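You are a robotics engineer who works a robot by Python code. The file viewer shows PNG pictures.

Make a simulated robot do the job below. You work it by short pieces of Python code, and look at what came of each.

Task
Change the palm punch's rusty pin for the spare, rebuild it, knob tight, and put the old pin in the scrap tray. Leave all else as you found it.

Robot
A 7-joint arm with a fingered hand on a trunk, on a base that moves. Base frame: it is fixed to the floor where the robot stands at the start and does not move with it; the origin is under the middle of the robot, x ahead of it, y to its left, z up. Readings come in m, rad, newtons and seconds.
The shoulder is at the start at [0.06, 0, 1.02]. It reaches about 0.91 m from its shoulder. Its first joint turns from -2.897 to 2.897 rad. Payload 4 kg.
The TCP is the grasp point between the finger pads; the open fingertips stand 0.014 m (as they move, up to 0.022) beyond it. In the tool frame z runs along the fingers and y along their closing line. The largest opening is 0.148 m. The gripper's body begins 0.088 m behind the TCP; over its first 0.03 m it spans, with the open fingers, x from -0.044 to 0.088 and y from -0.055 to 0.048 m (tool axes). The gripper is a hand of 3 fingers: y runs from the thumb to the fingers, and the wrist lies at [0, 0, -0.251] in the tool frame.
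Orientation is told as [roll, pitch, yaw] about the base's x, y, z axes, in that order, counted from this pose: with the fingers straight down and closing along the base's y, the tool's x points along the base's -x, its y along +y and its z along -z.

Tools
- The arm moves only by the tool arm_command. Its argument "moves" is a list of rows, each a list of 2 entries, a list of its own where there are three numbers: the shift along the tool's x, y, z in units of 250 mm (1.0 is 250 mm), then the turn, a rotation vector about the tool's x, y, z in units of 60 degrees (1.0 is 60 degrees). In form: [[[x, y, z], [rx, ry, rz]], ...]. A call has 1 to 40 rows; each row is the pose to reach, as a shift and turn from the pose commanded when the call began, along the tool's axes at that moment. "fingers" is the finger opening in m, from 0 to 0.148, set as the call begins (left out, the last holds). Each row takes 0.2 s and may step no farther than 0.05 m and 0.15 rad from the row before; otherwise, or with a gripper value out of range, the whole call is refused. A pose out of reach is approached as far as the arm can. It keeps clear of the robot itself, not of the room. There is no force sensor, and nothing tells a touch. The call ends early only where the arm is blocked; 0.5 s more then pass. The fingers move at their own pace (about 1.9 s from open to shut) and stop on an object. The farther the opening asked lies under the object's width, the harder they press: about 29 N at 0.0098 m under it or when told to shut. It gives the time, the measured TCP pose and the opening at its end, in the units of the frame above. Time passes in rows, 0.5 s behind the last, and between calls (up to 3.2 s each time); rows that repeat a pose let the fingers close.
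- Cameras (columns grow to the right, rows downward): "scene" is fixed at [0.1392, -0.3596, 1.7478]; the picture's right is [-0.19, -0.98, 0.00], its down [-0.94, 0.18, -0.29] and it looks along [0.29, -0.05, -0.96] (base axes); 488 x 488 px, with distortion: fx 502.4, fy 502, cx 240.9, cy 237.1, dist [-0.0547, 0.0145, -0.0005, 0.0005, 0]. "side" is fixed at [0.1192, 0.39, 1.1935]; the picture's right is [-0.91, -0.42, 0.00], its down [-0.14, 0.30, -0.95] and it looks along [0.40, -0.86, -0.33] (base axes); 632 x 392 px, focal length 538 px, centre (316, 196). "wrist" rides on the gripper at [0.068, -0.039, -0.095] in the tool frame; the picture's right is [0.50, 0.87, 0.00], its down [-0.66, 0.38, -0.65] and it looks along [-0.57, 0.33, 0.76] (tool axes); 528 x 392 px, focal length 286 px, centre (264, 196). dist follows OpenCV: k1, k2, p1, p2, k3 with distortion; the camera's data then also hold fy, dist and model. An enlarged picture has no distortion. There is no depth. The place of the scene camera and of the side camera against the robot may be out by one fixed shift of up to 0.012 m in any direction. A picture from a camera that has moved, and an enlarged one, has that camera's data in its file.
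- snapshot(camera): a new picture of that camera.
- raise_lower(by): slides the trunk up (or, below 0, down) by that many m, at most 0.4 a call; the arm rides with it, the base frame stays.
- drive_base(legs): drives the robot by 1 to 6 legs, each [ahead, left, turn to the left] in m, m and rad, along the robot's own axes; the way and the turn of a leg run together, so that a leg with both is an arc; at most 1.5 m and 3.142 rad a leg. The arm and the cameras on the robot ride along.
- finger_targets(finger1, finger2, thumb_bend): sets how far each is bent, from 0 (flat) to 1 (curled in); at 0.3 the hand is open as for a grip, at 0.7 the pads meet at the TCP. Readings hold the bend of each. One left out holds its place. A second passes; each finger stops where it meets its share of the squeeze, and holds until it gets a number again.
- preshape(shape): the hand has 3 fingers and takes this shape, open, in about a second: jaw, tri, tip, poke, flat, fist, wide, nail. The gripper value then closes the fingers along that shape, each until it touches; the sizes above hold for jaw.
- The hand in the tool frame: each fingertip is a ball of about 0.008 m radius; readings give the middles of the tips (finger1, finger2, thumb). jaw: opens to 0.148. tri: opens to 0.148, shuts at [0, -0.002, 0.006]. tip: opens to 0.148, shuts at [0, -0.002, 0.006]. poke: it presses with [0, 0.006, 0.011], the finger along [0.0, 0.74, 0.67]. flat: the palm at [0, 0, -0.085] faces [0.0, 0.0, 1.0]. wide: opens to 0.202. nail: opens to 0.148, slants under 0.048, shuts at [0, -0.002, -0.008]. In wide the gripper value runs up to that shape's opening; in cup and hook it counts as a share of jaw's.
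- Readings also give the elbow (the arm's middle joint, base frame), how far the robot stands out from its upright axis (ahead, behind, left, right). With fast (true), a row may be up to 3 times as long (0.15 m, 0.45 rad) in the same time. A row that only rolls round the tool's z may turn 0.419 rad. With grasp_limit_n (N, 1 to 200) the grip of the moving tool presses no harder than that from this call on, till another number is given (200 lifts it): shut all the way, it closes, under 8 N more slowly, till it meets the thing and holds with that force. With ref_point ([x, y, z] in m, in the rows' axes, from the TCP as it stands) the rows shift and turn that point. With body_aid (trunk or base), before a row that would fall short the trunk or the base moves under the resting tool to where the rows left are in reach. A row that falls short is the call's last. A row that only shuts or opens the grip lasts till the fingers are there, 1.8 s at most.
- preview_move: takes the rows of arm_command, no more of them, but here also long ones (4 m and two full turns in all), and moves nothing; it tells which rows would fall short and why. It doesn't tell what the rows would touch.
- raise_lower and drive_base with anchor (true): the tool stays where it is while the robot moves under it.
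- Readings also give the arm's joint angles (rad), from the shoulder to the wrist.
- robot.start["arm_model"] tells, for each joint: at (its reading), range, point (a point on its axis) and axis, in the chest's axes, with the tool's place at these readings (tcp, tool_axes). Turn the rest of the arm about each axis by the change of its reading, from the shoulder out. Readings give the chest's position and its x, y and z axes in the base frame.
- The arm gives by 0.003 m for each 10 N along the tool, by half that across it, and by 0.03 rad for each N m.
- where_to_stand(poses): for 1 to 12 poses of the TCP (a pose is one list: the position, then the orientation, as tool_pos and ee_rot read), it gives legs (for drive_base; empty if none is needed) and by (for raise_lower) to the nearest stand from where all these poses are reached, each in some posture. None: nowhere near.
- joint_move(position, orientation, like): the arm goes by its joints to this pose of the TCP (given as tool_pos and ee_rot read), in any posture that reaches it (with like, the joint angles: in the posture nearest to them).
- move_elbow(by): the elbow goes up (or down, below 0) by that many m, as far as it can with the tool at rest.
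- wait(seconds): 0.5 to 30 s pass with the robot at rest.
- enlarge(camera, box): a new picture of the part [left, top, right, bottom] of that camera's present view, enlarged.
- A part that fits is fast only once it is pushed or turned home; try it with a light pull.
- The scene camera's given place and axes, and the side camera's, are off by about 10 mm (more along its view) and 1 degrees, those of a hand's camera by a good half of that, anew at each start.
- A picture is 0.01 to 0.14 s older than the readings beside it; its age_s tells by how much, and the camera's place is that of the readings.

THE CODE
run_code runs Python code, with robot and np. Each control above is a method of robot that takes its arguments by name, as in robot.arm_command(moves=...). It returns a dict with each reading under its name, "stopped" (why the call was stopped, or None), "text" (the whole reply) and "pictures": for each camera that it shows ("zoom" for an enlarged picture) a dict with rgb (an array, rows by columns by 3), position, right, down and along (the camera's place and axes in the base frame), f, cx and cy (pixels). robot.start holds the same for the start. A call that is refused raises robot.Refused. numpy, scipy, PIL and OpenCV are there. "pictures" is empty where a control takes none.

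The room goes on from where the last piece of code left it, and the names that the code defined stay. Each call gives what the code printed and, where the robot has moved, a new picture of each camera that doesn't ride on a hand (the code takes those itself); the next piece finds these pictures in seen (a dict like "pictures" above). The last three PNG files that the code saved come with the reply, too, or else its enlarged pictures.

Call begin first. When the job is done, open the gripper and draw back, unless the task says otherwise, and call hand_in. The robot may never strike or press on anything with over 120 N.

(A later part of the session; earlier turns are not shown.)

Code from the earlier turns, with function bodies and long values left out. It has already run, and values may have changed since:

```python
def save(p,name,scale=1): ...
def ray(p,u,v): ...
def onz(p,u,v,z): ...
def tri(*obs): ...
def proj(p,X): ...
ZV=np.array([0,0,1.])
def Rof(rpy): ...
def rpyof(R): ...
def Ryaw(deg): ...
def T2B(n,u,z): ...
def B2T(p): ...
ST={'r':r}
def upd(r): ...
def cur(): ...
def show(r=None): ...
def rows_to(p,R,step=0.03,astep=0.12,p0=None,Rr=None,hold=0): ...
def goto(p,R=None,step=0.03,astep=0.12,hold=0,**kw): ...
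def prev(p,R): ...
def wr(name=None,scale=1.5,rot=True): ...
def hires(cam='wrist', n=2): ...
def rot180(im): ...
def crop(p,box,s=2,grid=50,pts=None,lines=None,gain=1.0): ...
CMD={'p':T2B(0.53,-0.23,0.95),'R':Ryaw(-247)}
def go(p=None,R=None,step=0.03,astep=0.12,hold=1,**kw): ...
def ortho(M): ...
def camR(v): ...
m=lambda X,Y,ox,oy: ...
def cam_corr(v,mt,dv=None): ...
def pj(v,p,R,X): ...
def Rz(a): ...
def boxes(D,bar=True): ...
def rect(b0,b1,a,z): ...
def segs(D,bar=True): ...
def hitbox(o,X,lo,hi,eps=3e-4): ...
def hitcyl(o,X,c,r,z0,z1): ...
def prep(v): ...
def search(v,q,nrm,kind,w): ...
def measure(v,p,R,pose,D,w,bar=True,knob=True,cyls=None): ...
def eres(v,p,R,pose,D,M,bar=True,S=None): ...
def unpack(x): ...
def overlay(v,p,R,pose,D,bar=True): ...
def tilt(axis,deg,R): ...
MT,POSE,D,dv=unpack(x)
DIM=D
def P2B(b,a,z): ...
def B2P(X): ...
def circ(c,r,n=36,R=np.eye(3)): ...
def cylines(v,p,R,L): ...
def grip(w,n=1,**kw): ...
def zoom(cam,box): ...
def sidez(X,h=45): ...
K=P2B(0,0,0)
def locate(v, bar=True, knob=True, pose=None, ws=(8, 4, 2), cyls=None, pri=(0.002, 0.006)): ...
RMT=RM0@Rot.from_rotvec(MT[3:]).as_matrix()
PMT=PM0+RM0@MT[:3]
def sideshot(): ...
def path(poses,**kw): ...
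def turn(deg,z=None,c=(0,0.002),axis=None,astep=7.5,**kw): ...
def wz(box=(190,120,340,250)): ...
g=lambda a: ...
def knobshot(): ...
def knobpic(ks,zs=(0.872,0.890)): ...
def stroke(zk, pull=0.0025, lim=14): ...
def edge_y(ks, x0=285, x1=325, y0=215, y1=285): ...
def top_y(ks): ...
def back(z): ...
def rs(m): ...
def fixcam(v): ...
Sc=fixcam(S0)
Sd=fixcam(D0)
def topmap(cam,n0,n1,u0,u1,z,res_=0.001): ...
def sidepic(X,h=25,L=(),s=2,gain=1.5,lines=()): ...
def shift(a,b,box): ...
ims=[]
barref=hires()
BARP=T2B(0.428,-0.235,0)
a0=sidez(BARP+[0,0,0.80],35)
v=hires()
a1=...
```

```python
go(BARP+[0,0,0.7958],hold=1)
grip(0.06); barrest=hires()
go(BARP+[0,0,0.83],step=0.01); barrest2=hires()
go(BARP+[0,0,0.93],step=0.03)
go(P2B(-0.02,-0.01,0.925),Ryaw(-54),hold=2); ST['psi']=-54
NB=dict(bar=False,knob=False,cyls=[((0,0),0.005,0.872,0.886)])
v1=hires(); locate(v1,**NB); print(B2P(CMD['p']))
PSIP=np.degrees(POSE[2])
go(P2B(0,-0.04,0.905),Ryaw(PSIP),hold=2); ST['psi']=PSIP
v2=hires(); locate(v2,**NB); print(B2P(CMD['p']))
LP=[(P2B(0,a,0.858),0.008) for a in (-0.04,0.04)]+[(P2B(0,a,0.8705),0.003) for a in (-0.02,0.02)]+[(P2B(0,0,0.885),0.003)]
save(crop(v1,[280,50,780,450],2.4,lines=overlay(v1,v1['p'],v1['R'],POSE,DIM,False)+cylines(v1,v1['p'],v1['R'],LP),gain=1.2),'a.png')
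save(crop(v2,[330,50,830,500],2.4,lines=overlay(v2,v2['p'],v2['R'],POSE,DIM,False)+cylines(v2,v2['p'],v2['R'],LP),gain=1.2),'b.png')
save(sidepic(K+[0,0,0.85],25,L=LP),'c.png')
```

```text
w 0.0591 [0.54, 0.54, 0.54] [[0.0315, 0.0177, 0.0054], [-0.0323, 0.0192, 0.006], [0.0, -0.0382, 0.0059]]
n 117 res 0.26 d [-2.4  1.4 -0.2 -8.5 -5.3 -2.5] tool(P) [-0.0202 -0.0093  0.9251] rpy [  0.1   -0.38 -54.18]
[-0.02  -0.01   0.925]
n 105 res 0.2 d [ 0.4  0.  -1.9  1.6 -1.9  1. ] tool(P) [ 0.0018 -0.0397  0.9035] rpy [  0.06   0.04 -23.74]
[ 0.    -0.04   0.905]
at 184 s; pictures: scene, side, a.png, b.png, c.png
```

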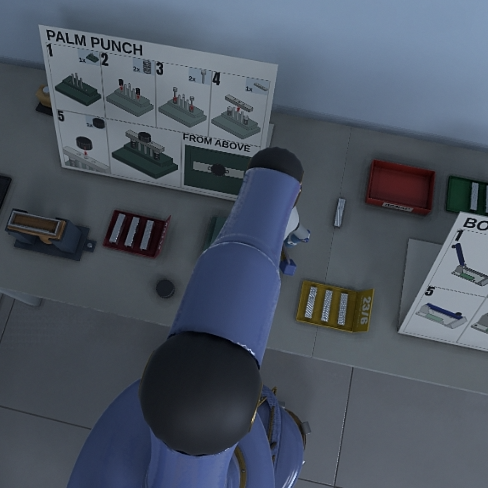

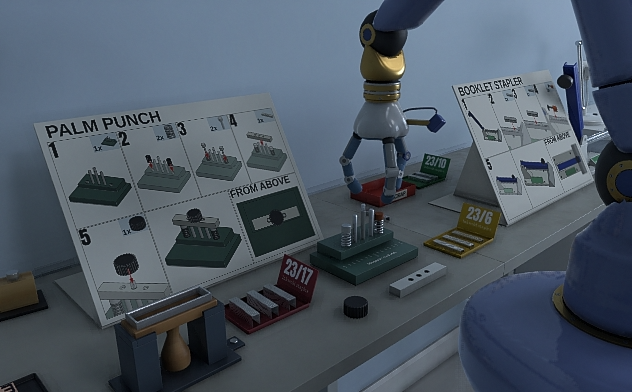

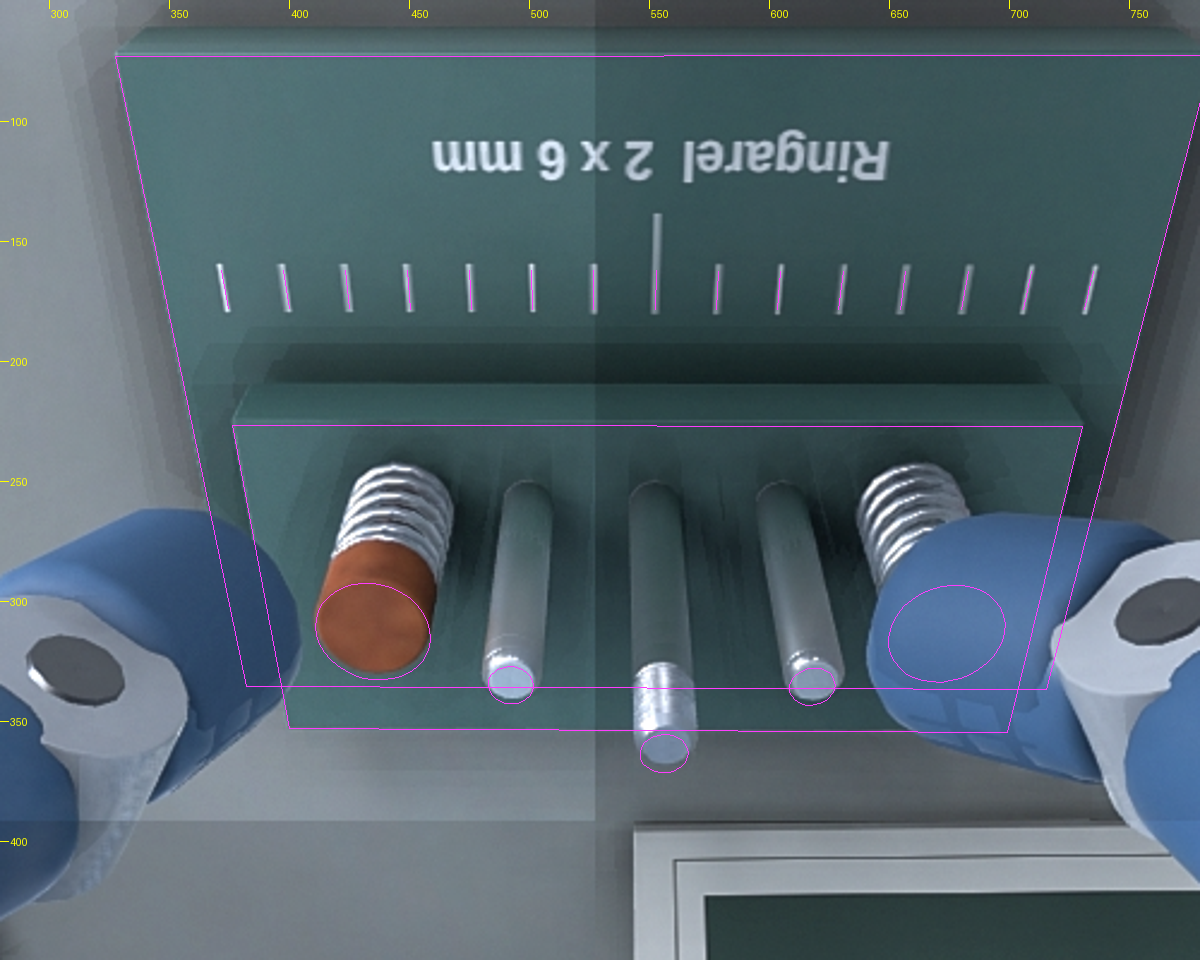

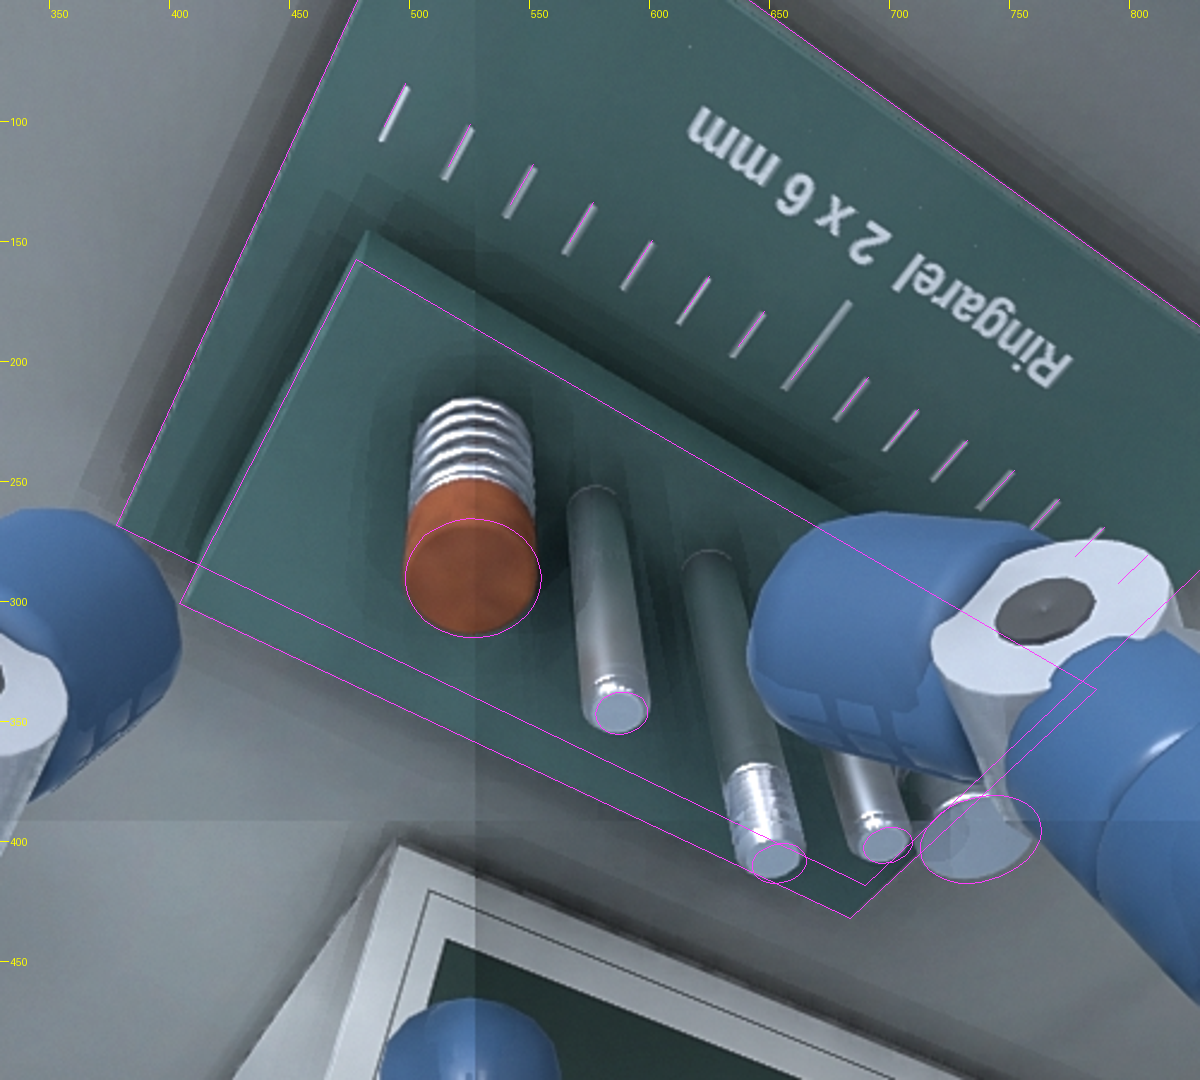

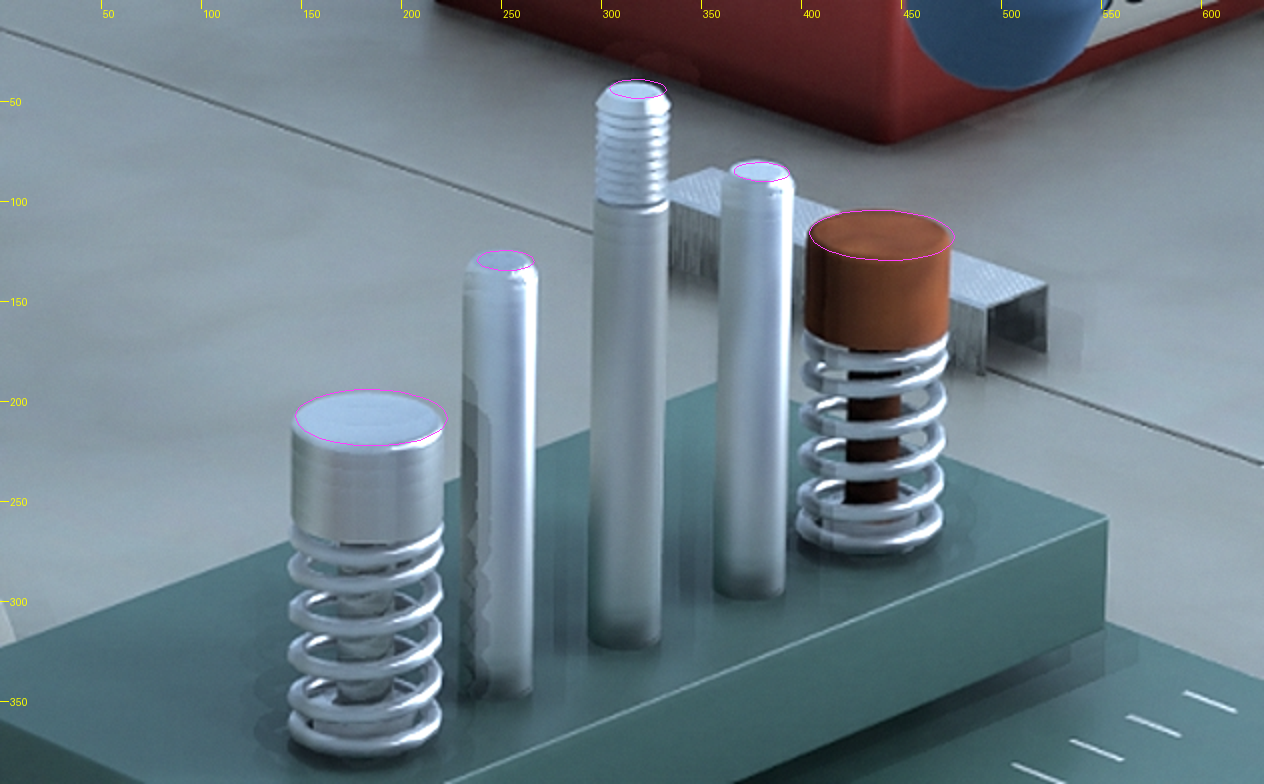

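```python
grip(0.034)
go(P2B(-0.0008,-0.0408,0.875),step=0.01,hold=1)
go(P2B(-0.0008,-0.0408,0.8572),step=0.005,hold=2); show()
v2=hires(); locate(v2,**NB); print(B2P(CMD['p']))
save(crop(v2,[330,150,780,550],2.4,lines=overlay(v2,v2['p'],v2['R'],POSE,DIM,False)+cylines(v2,v2['p'],v2['R'],LP),gain=1.2),'b.png')
save(sidepic(P2B(0,-0.03,0.855),25,L=LP),'c.png')
```

```text
w 0.0341 [0.61, 0.61, 0.61] [[0.0208, 0.0129, 0.0061], [-0.0213, 0.0121, 0.005], [0.0, -0.0255, 0.006]]
t 188.4 pos [ 0.3954 -0.4576  0.856 ] T [ 0.5399 -0.2724  0.856 ] rpy [  0.     0.11 -23.78] w 0.0334 q [0.099, 0.394, 0.019, 1.99, -0.012, 0.757, -1.618] elb [0.1732, -0.3462, 1.318]
n 121 res 0.18 d [ 0.6 -2.6 -3.3  6.4 -5.9  0.6] tool(P) [ 0.0025 -0.0405  0.8543] rpy [  0.45  -0.07 -23.77]
[-0.0008 -0.0408  0.8572]
at 188 s; pictures: scene, side, b.png, c.png
```

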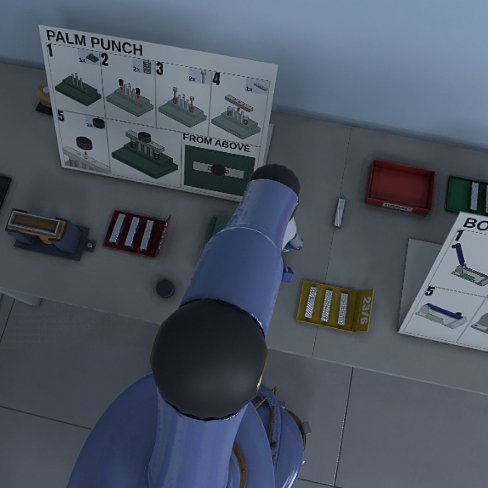

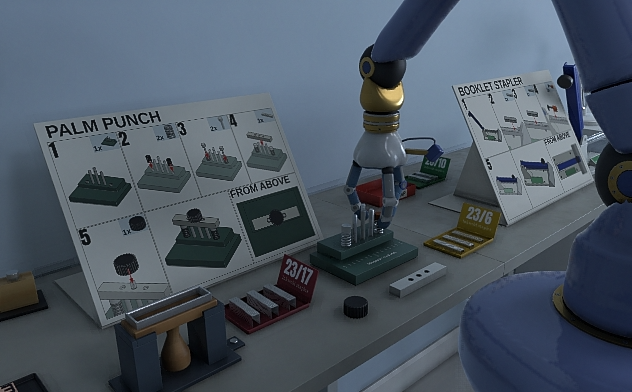

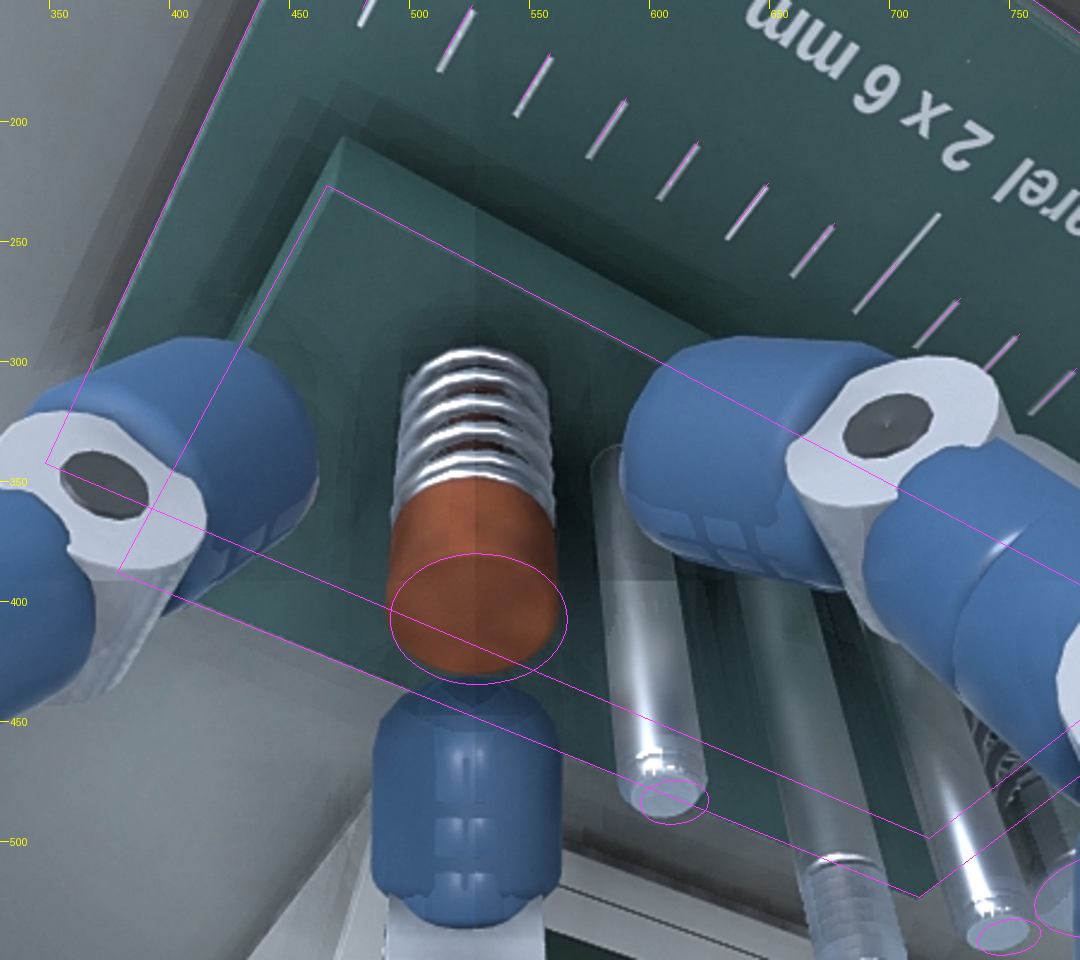

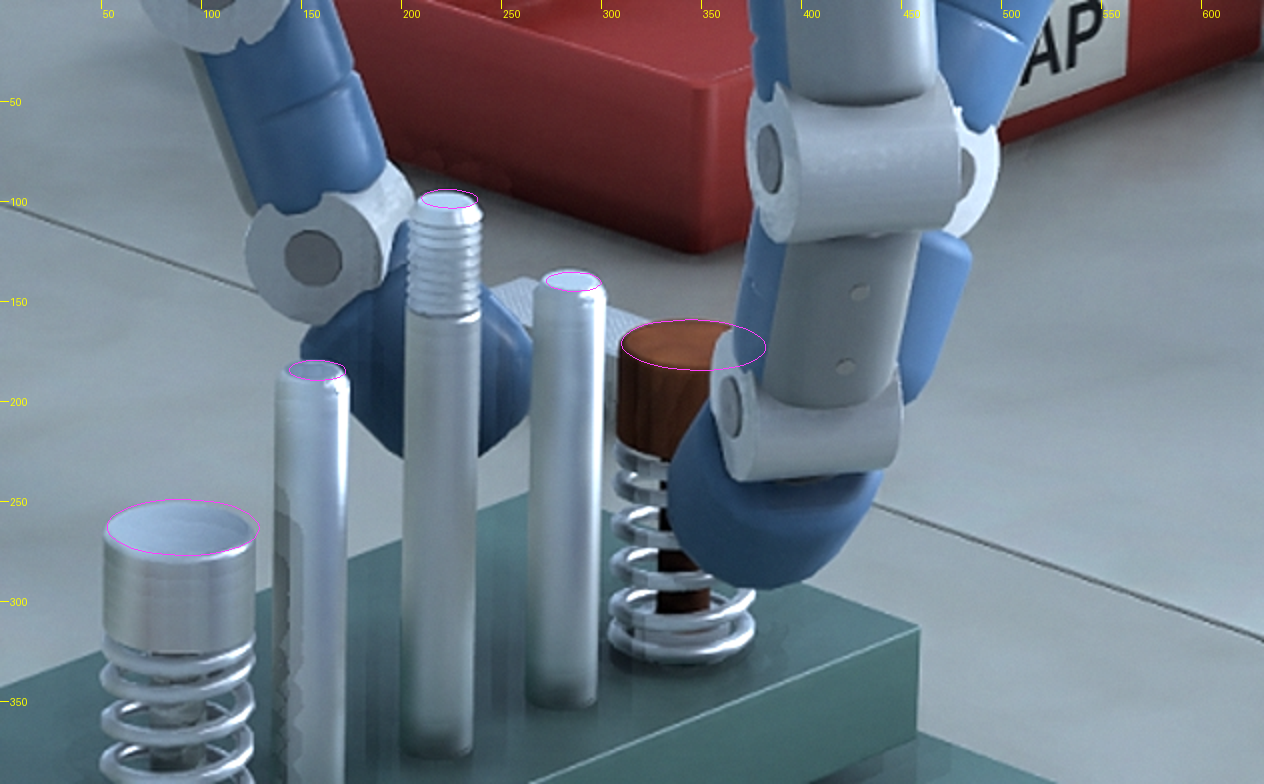

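```python
def pjt(v,Xt):
    # project points given in the tool frame
    return pj(v,PMT,RMT,Xt)
def toolray(v,u,w):
    return PMT, RMT@np.array([(u-v['cx'])/v['f'],(w-v['cy'])/v['f'],1])
def tool_onz(v,u,w,z):
    o,d=toolray(v,u,w); return o+d*(z-o[2])/d[2]
print(pjt(v2,[0,0,0]), tool_onz(v2,526,404,-0.0005))
go(P2B(-0.0008,-0.0408,0.8578),hold=1)
grip(0.0,n=6,grasp_limit_n=7); show()
va=wz(); sa=sidez(P2B(0,-0.03,0.855),25)
go(CMD['p']+[0,0,0.005],step=0.0015,hold=2); show(); print(ST['r']['fingertips'])
vb=wz(); sb=sidez(P2B(0,-0.03,0.855),25)
save(np.hstack([crop(va,[60,0,470,392],1.6,gain=1.3),crop(vb,[60,0,470,392],1.6,gain=1.3)]),'b.png')
save(np.hstack([crop(sa,[180,50,510,392],2,gain=1.5),crop(sb,[180,50,510,392],2,gain=1.5)]),'c.png')
```

```text
[[522.1451 404.1341]] [ 0.0009  0.0005 -0.0005]
w 0.0115 [0.67, 0.67, 0.67] [[0.011, 0.0066, 0.0069], [-0.0123, 0.0069, 0.0059], [0.0, -0.0147, 0.0056]]
t 190.9 pos [ 0.3954 -0.458   0.8568] T [ 0.5401 -0.2728  0.8568] rpy [  0.     0.11 -23.78] w 0.0115 q [0.098, 0.393, 0.019, 1.99, -0.012, 0.761, -1.618] elb [0.1694, -0.3462, 1.3177]
t 192.4 pos [ 0.3939 -0.4582  0.8623] T [ 0.5388 -0.2735  0.8623] rpy [  0.     0.11 -23.78] w 0.0115 q [0.099, 0.382, 0.019, 1.986, -0.012, 0.775, -1.618] elb [0.1685, -0.3441, 1.3187]
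[[0.011, 0.0066, 0.0069], [-0.0128, 0.0056, 0.0062], [0.0, -0.0147, 0.0056]]
at 192 s; pictures: scene, side, b.png, c.png
```

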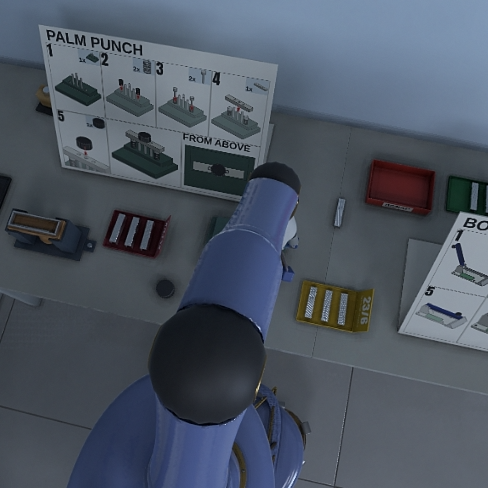

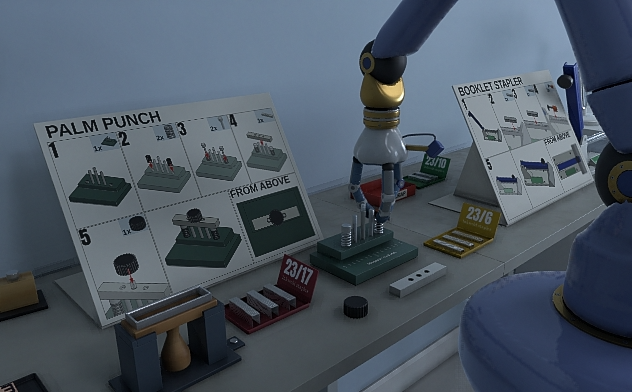

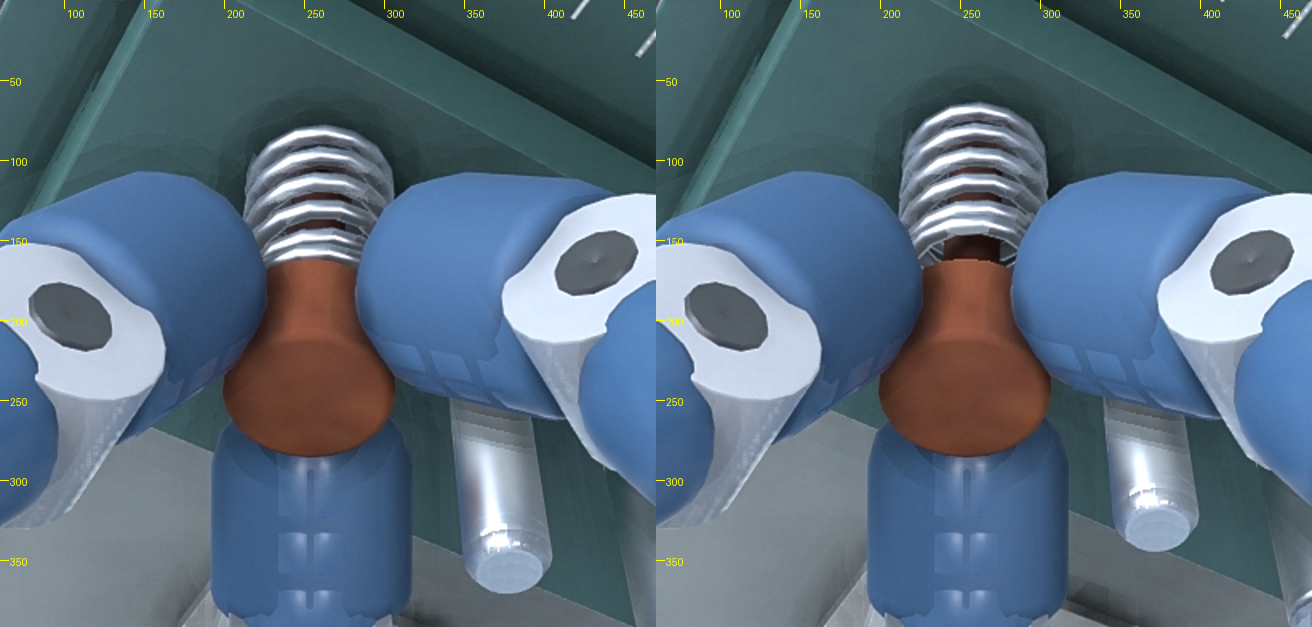

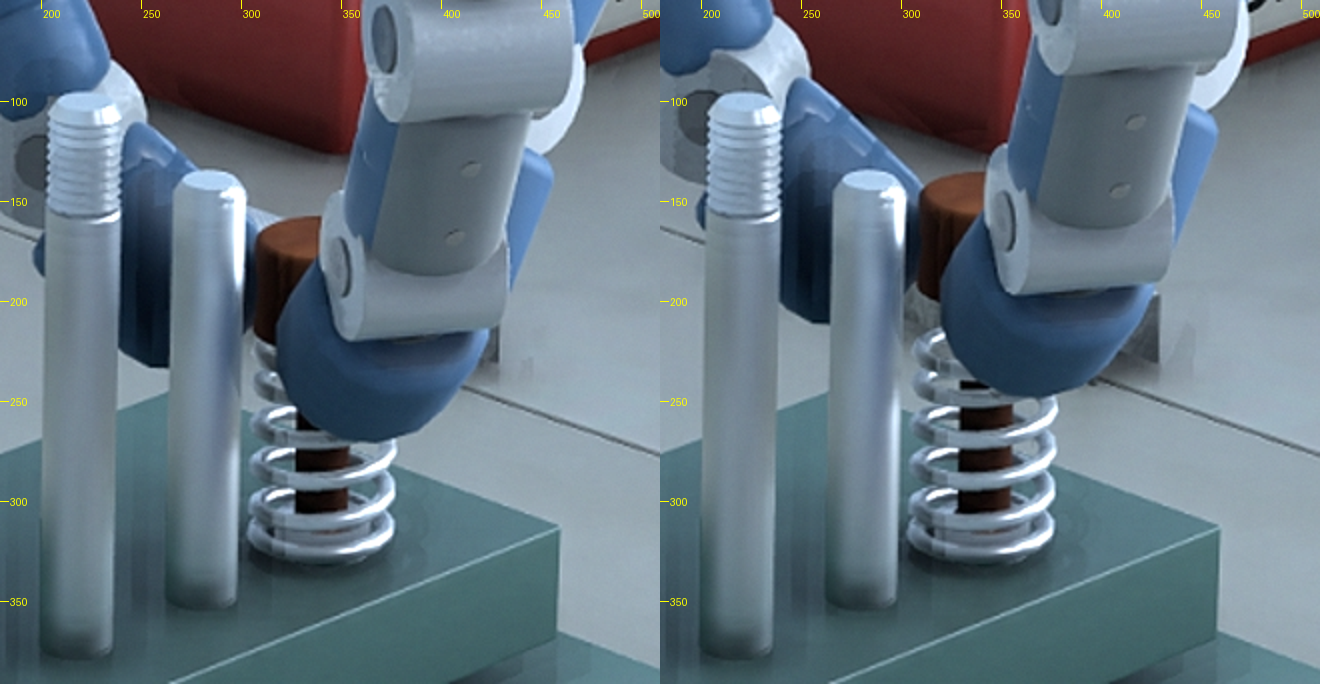

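```python
PINREF={}
ims=[];wi=[]
for z in (0.875,0.888,0.902):
    go(P2B(-0.0008,-0.0408,z),step=0.0025,hold=2); print(z,B2P(cur()[0]),ST['r']['width'])
    sa=sidez(P2B(0,-0.03,0.862),28); va=wz((190,80,340,250)); PINREF[z]=(sa,va,hires())
    ims.append(crop(sa,[220,0,440,392],2,gain=1.5)); wi.append(crop(va,[130,0,400,392],1.6,gain=1.3))
save(np.hstack(ims),'a.png'); save(np.hstack(wi),'b.png')
```

```text
0.875 [-0.0003 -0.0412  0.8738] 0.0118
0.888 [-0.0011 -0.0397  0.8869] 0.0122
0.902 [-0.0004 -0.0407  0.902 ] 0.0122
at 198 s; pictures: scene, side, a.png, b.png
```

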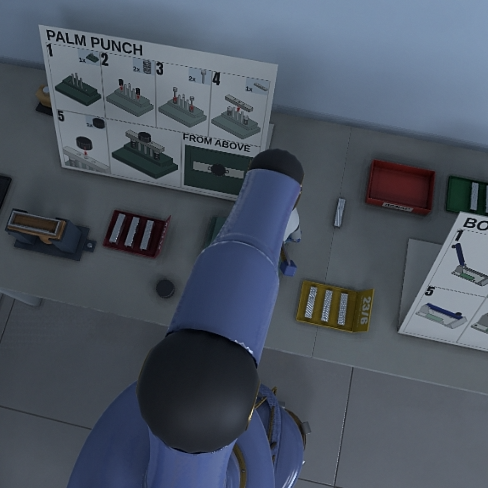

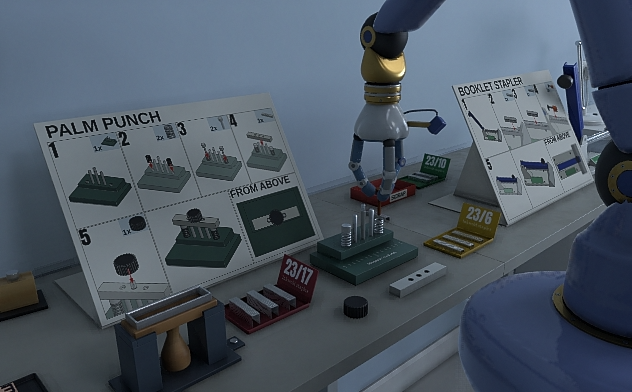

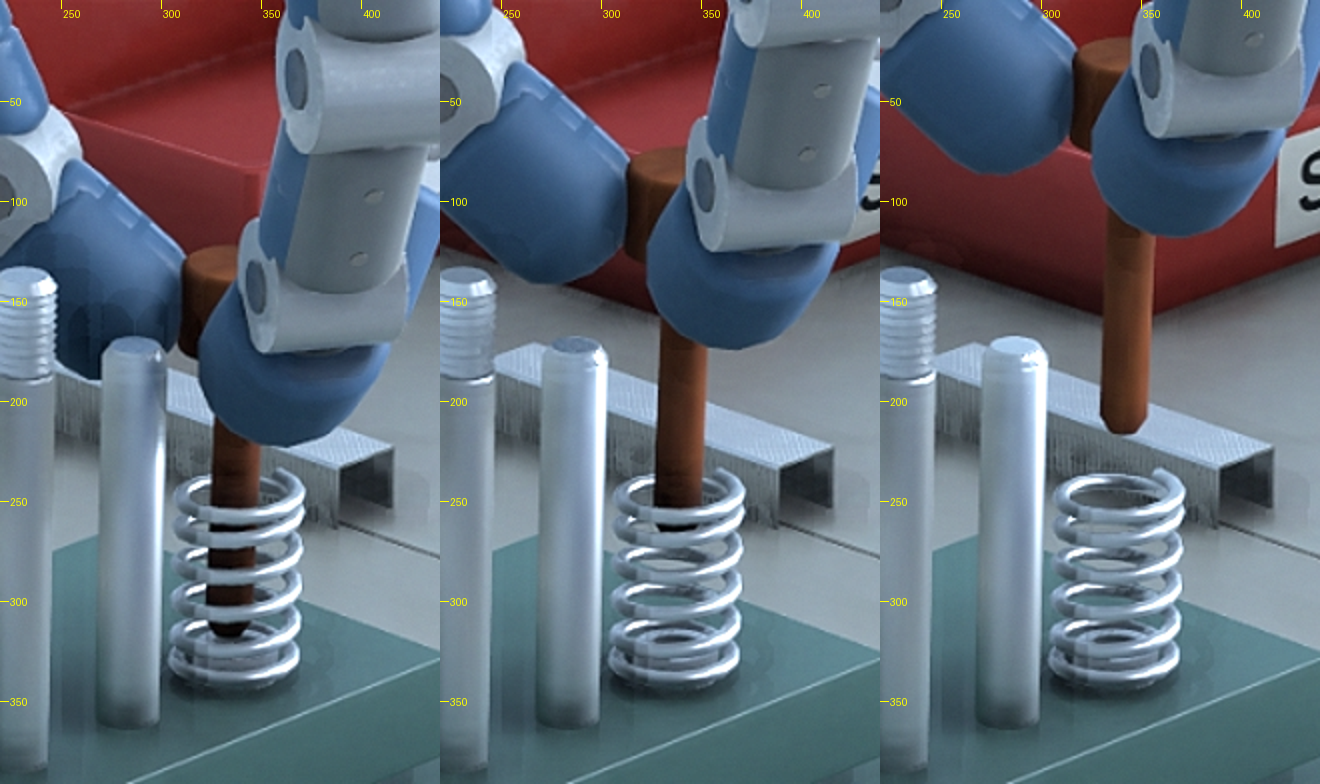

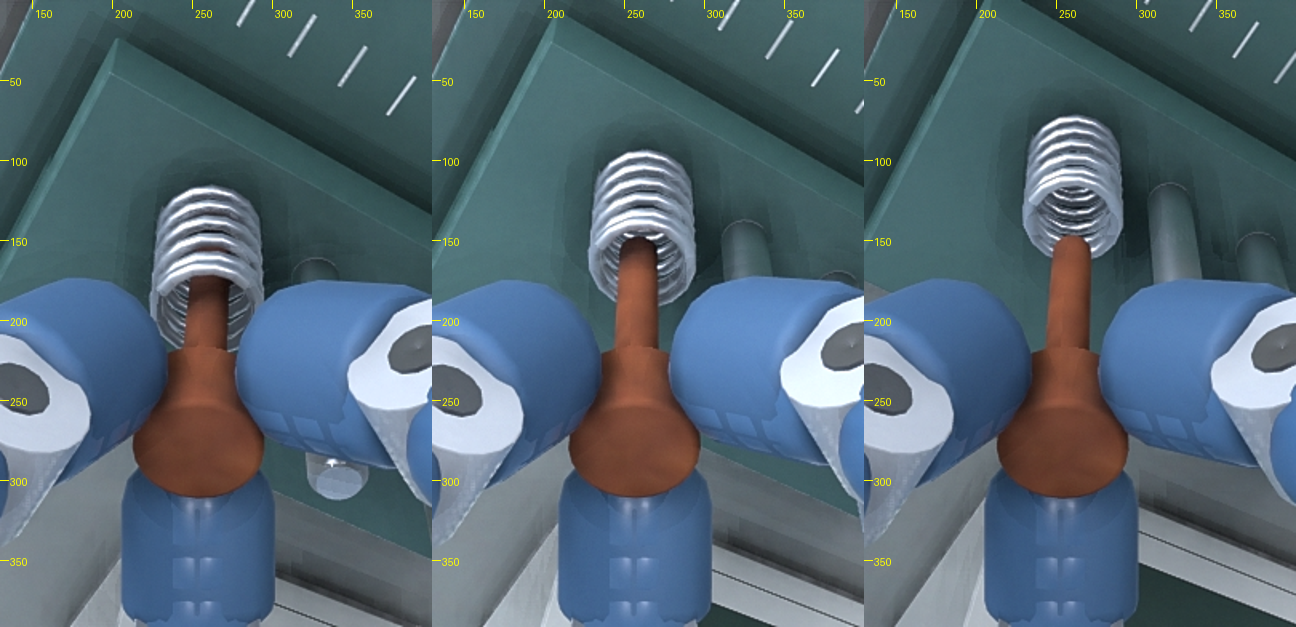

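```python
go(P2B(-0.0008,-0.0408,0.95),step=0.015)
go(T2B(0.55,-0.33,0.95),Ryaw(-165)); 
e=np.array([np.cos(np.radians(-47.4)),np.sin(np.radians(-47.4)),0])
RS=tilt(np.cross(e,ZV),20,Ryaw(-165)); print(RS[:,2])
tipS=T2B(0.755,-0.512,0.787); PS=tipS-0.0475*RS[:,2]; print(B2T(PS))
r=robot.preview_move(moves=rows_to(PS,RS,0.04,0.12,CMD['p'],CMD['R'])); print(r['text'])
go(T2B(0.66,-0.42,0.93),RS,step=0.025)
go(PS+[0,0,0.05],RS,step=0.02,hold=2); show()
v=hires(); q=fixcam(v)
save(crop(v,[150,0,900,600],1.5,pts=[pj(v,q['position'],camR(q),tipS)[0]],gain=1.2),'a.png')
save(sidepic(PS,50),'b.png')
```

```text
[ 0.2315 -0.2518 -0.9397]
[ 0.7403 -0.5051  0.8316]
every row is in reach
fingertips at the last pose, as now bent (base frame): [[0.506, -0.753, 0.83], [0.483, -0.759, 0.825], [0.491, -0.737, 0.822]]
t 207.4 pos [ 0.4936 -0.7482  0.8808] T [ 0.7415 -0.5036  0.8808] rpy [  17.7     9.11 -163.52] w 0.0129 q [0.255, 0.845, -0.278, 1.178, 0.274, 0.805, 0.354] elb [0.24, -0.4463, 1.2189]
at 207 s; pictures: scene, side, a.png, b.png
```

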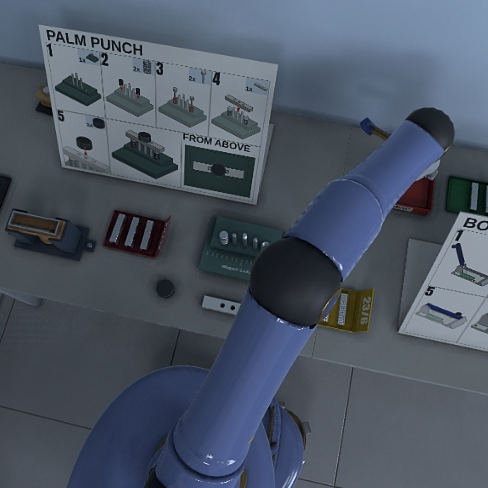

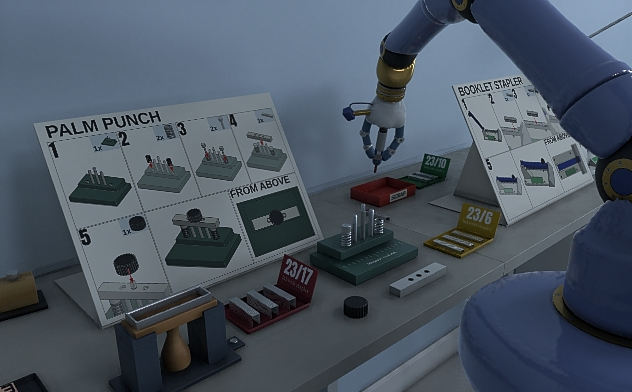

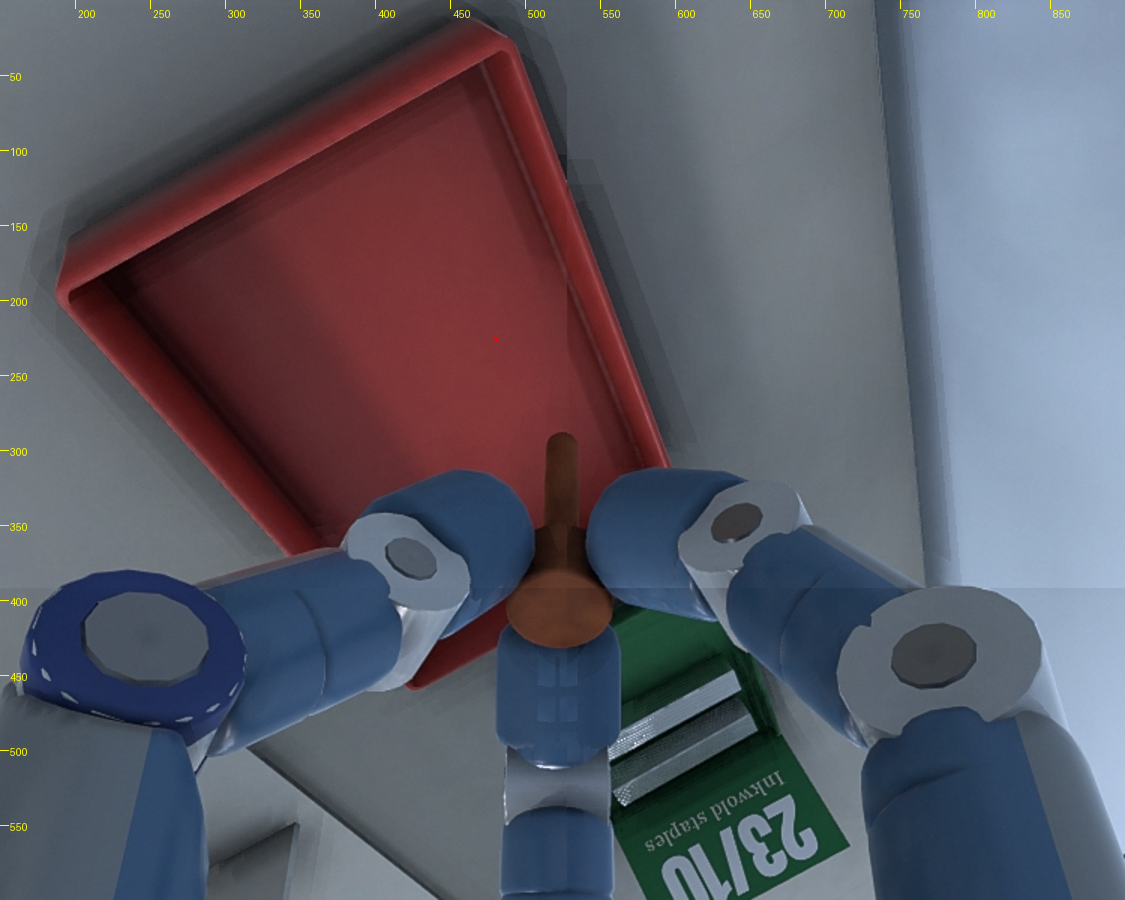

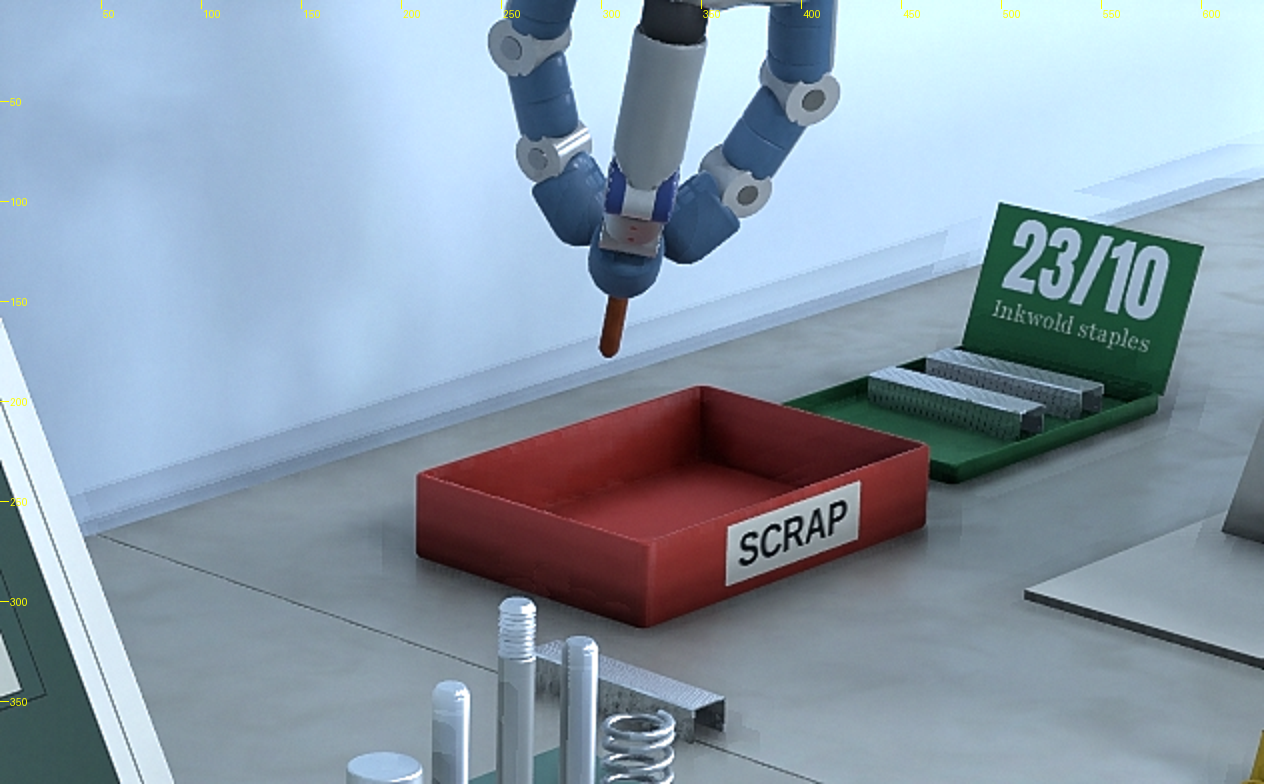

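```python
go(PS+[0,0,0.008],RS,step=0.012)
go(PS+[0,0,-0.001],RS,step=0.003,hold=2); show()
a=sidepic(PS,40,s=1.3)
grip(0.034,n=4)
b=sidepic(PS,40,s=1.3)
go(PS+[0,0,0.07],RS,step=0.012,hold=2)
v=hires()
save(crop(v,[150,0,900,600],1.5,gain=1.2),'a.png'); save(np.vstack([a,b]),'b.png')
```

```text
t 209.9 pos [ 0.4925 -0.7488  0.8303] T [ 0.7407 -0.5046  0.8303] rpy [  17.7     9.11 -163.52] w 0.0128 q [0.264, 0.909, -0.255, 1.22, 0.291, 0.696, 0.337] elb [0.2529, -0.4555, 1.1978]
w 0.0338 [0.61, 0.61, 0.61] [[0.022, 0.0123, 0.006], [-0.022, 0.013, 0.0062], [-0.0002, -0.0252, 0.0065]]
at 214 s; pictures: scene, side, a.png, b.png
```

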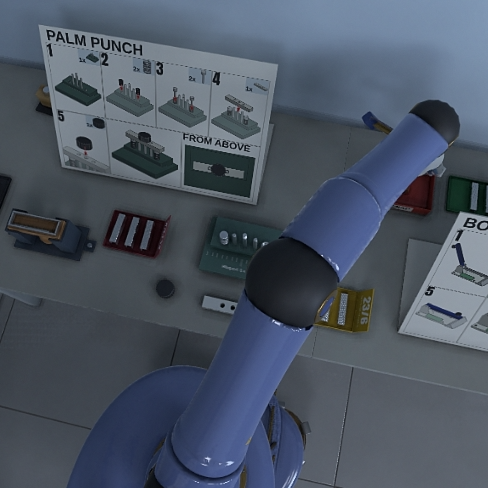

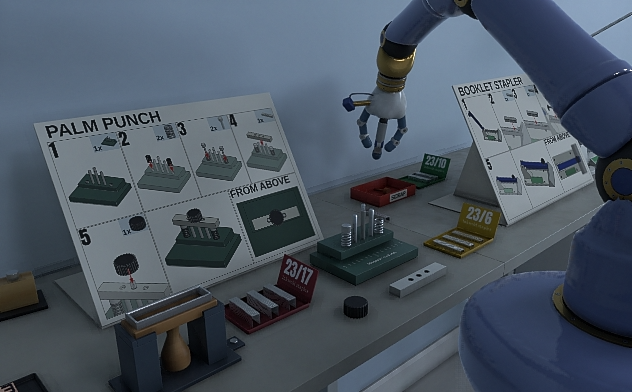

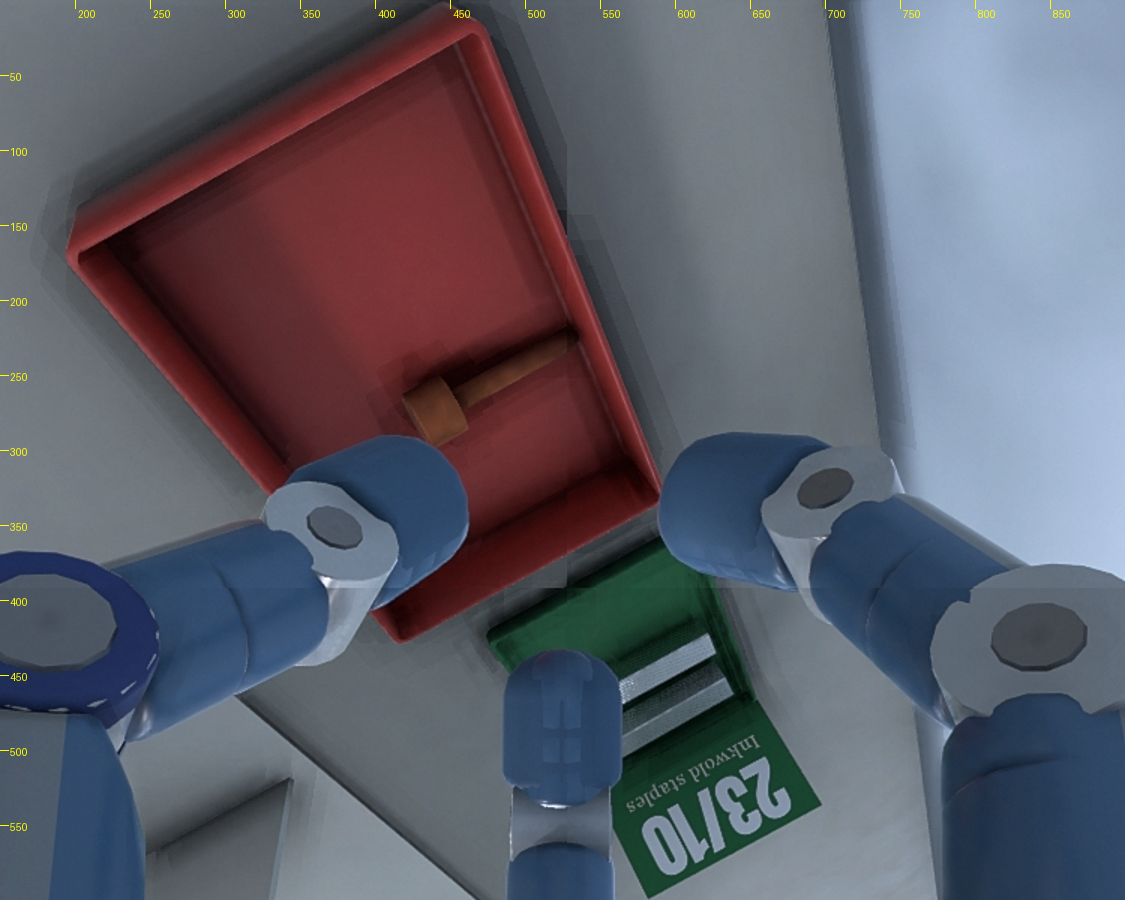

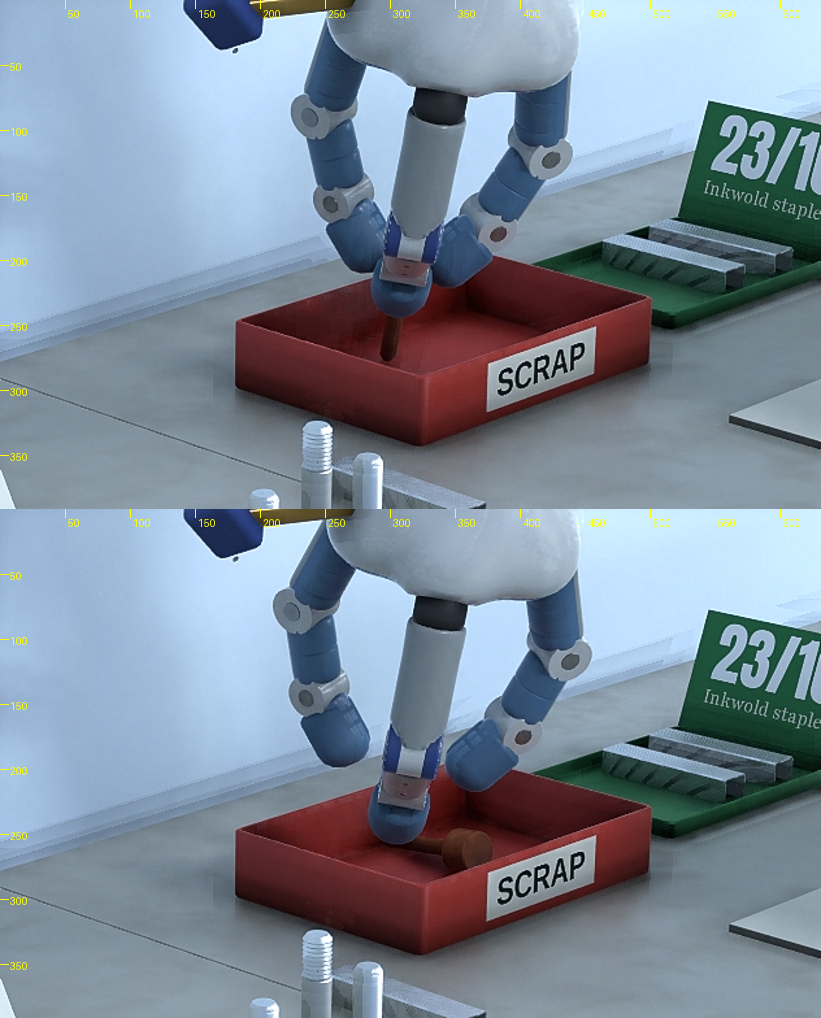

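```python
go(T2B(0.64,-0.41,0.95),RS,step=0.025)
go(T2B(0.50,-0.23,1.02),Ryaw(-100),step=0.03)
go(T2B(0.45,-0.05,1.05),Ryaw(12),step=0.03,hold=2); show()
vL=hires()
save(rot180(vL['rgb']),'a.png',1.2)
# collar silhouette fit
Sn=fixcam(robot.snapshot(camera='scene')['pictures']['scene']); Dn=fixcam(robot.snapshot(camera='side')['pictures']['side'])
cc=np.array(ST['r']['chest position']); print(B2T(cc))
for cam,uv in [(Sc,(190,366)),(Sc,(70,478)),(Sc,(273,450)),(Sc,(110,400)),(Sd,(460,325)),(Sd,(470,360)),(Sd,(490,385)),(Sd,(480,293))]:
    o,d=ray(cam,*uv)
    print(uv,[(z,round(float(np.linalg.norm((o+d*(z-o[2])/d[2]-cc)[:2])),3)) for z in (0.7,0.74,0.78,0.82,0.86)])
```

```text
t 221.8 pos [ 0.3976 -0.2177  1.0499] T [ 0.4506 -0.0498  1.0499] rpy [-0.23  0.17 12.09] w 0.0338 q [-0.379, 0.049, 0.164, 1.803, -0.012, 1.293, -1.628] elb [0.081, -0.2639, 1.3537]
[ 0.0707 -0.2385  1.0216]
(190, 366) [(0.7, 0.242), (0.74, 0.239), (0.78, 0.237), (0.82, 0.234), (0.86, 0.231)]
(70, 478) [(0.7, 0.249), (0.74, 0.237), (0.78, 0.225), (0.82, 0.214), (0.86, 0.203)]
(273, 450) [(0.7, 0.166), (0.74, 0.166), (0.78, 0.166), (0.82, 0.166), (0.86, 0.166)]
(110, 400) [(0.7, 0.25), (0.74, 0.243), (0.78, 0.236), (0.82, 0.229), (0.86, 0.223)]
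(460, 325) [(0.7, 0.309), (0.74, 0.271), (0.78, 0.246), (0.82, 0.237), (0.86, 0.246)]
(470, 360) [(0.7, 0.242), (0.74, 0.225), (0.78, 0.222), (0.82, 0.234), (0.86, 0.259)]
(490, 385) [(0.7, 0.198), (0.74, 0.194), (0.78, 0.205), (0.82, 0.229), (0.86, 0.263)]
(480, 293) [(0.7, 0.38), (0.74, 0.32), (0.78, 0.269), (0.82, 0.232), (0.86, 0.217)]
at 222 s; pictures: scene, side, a.png
```

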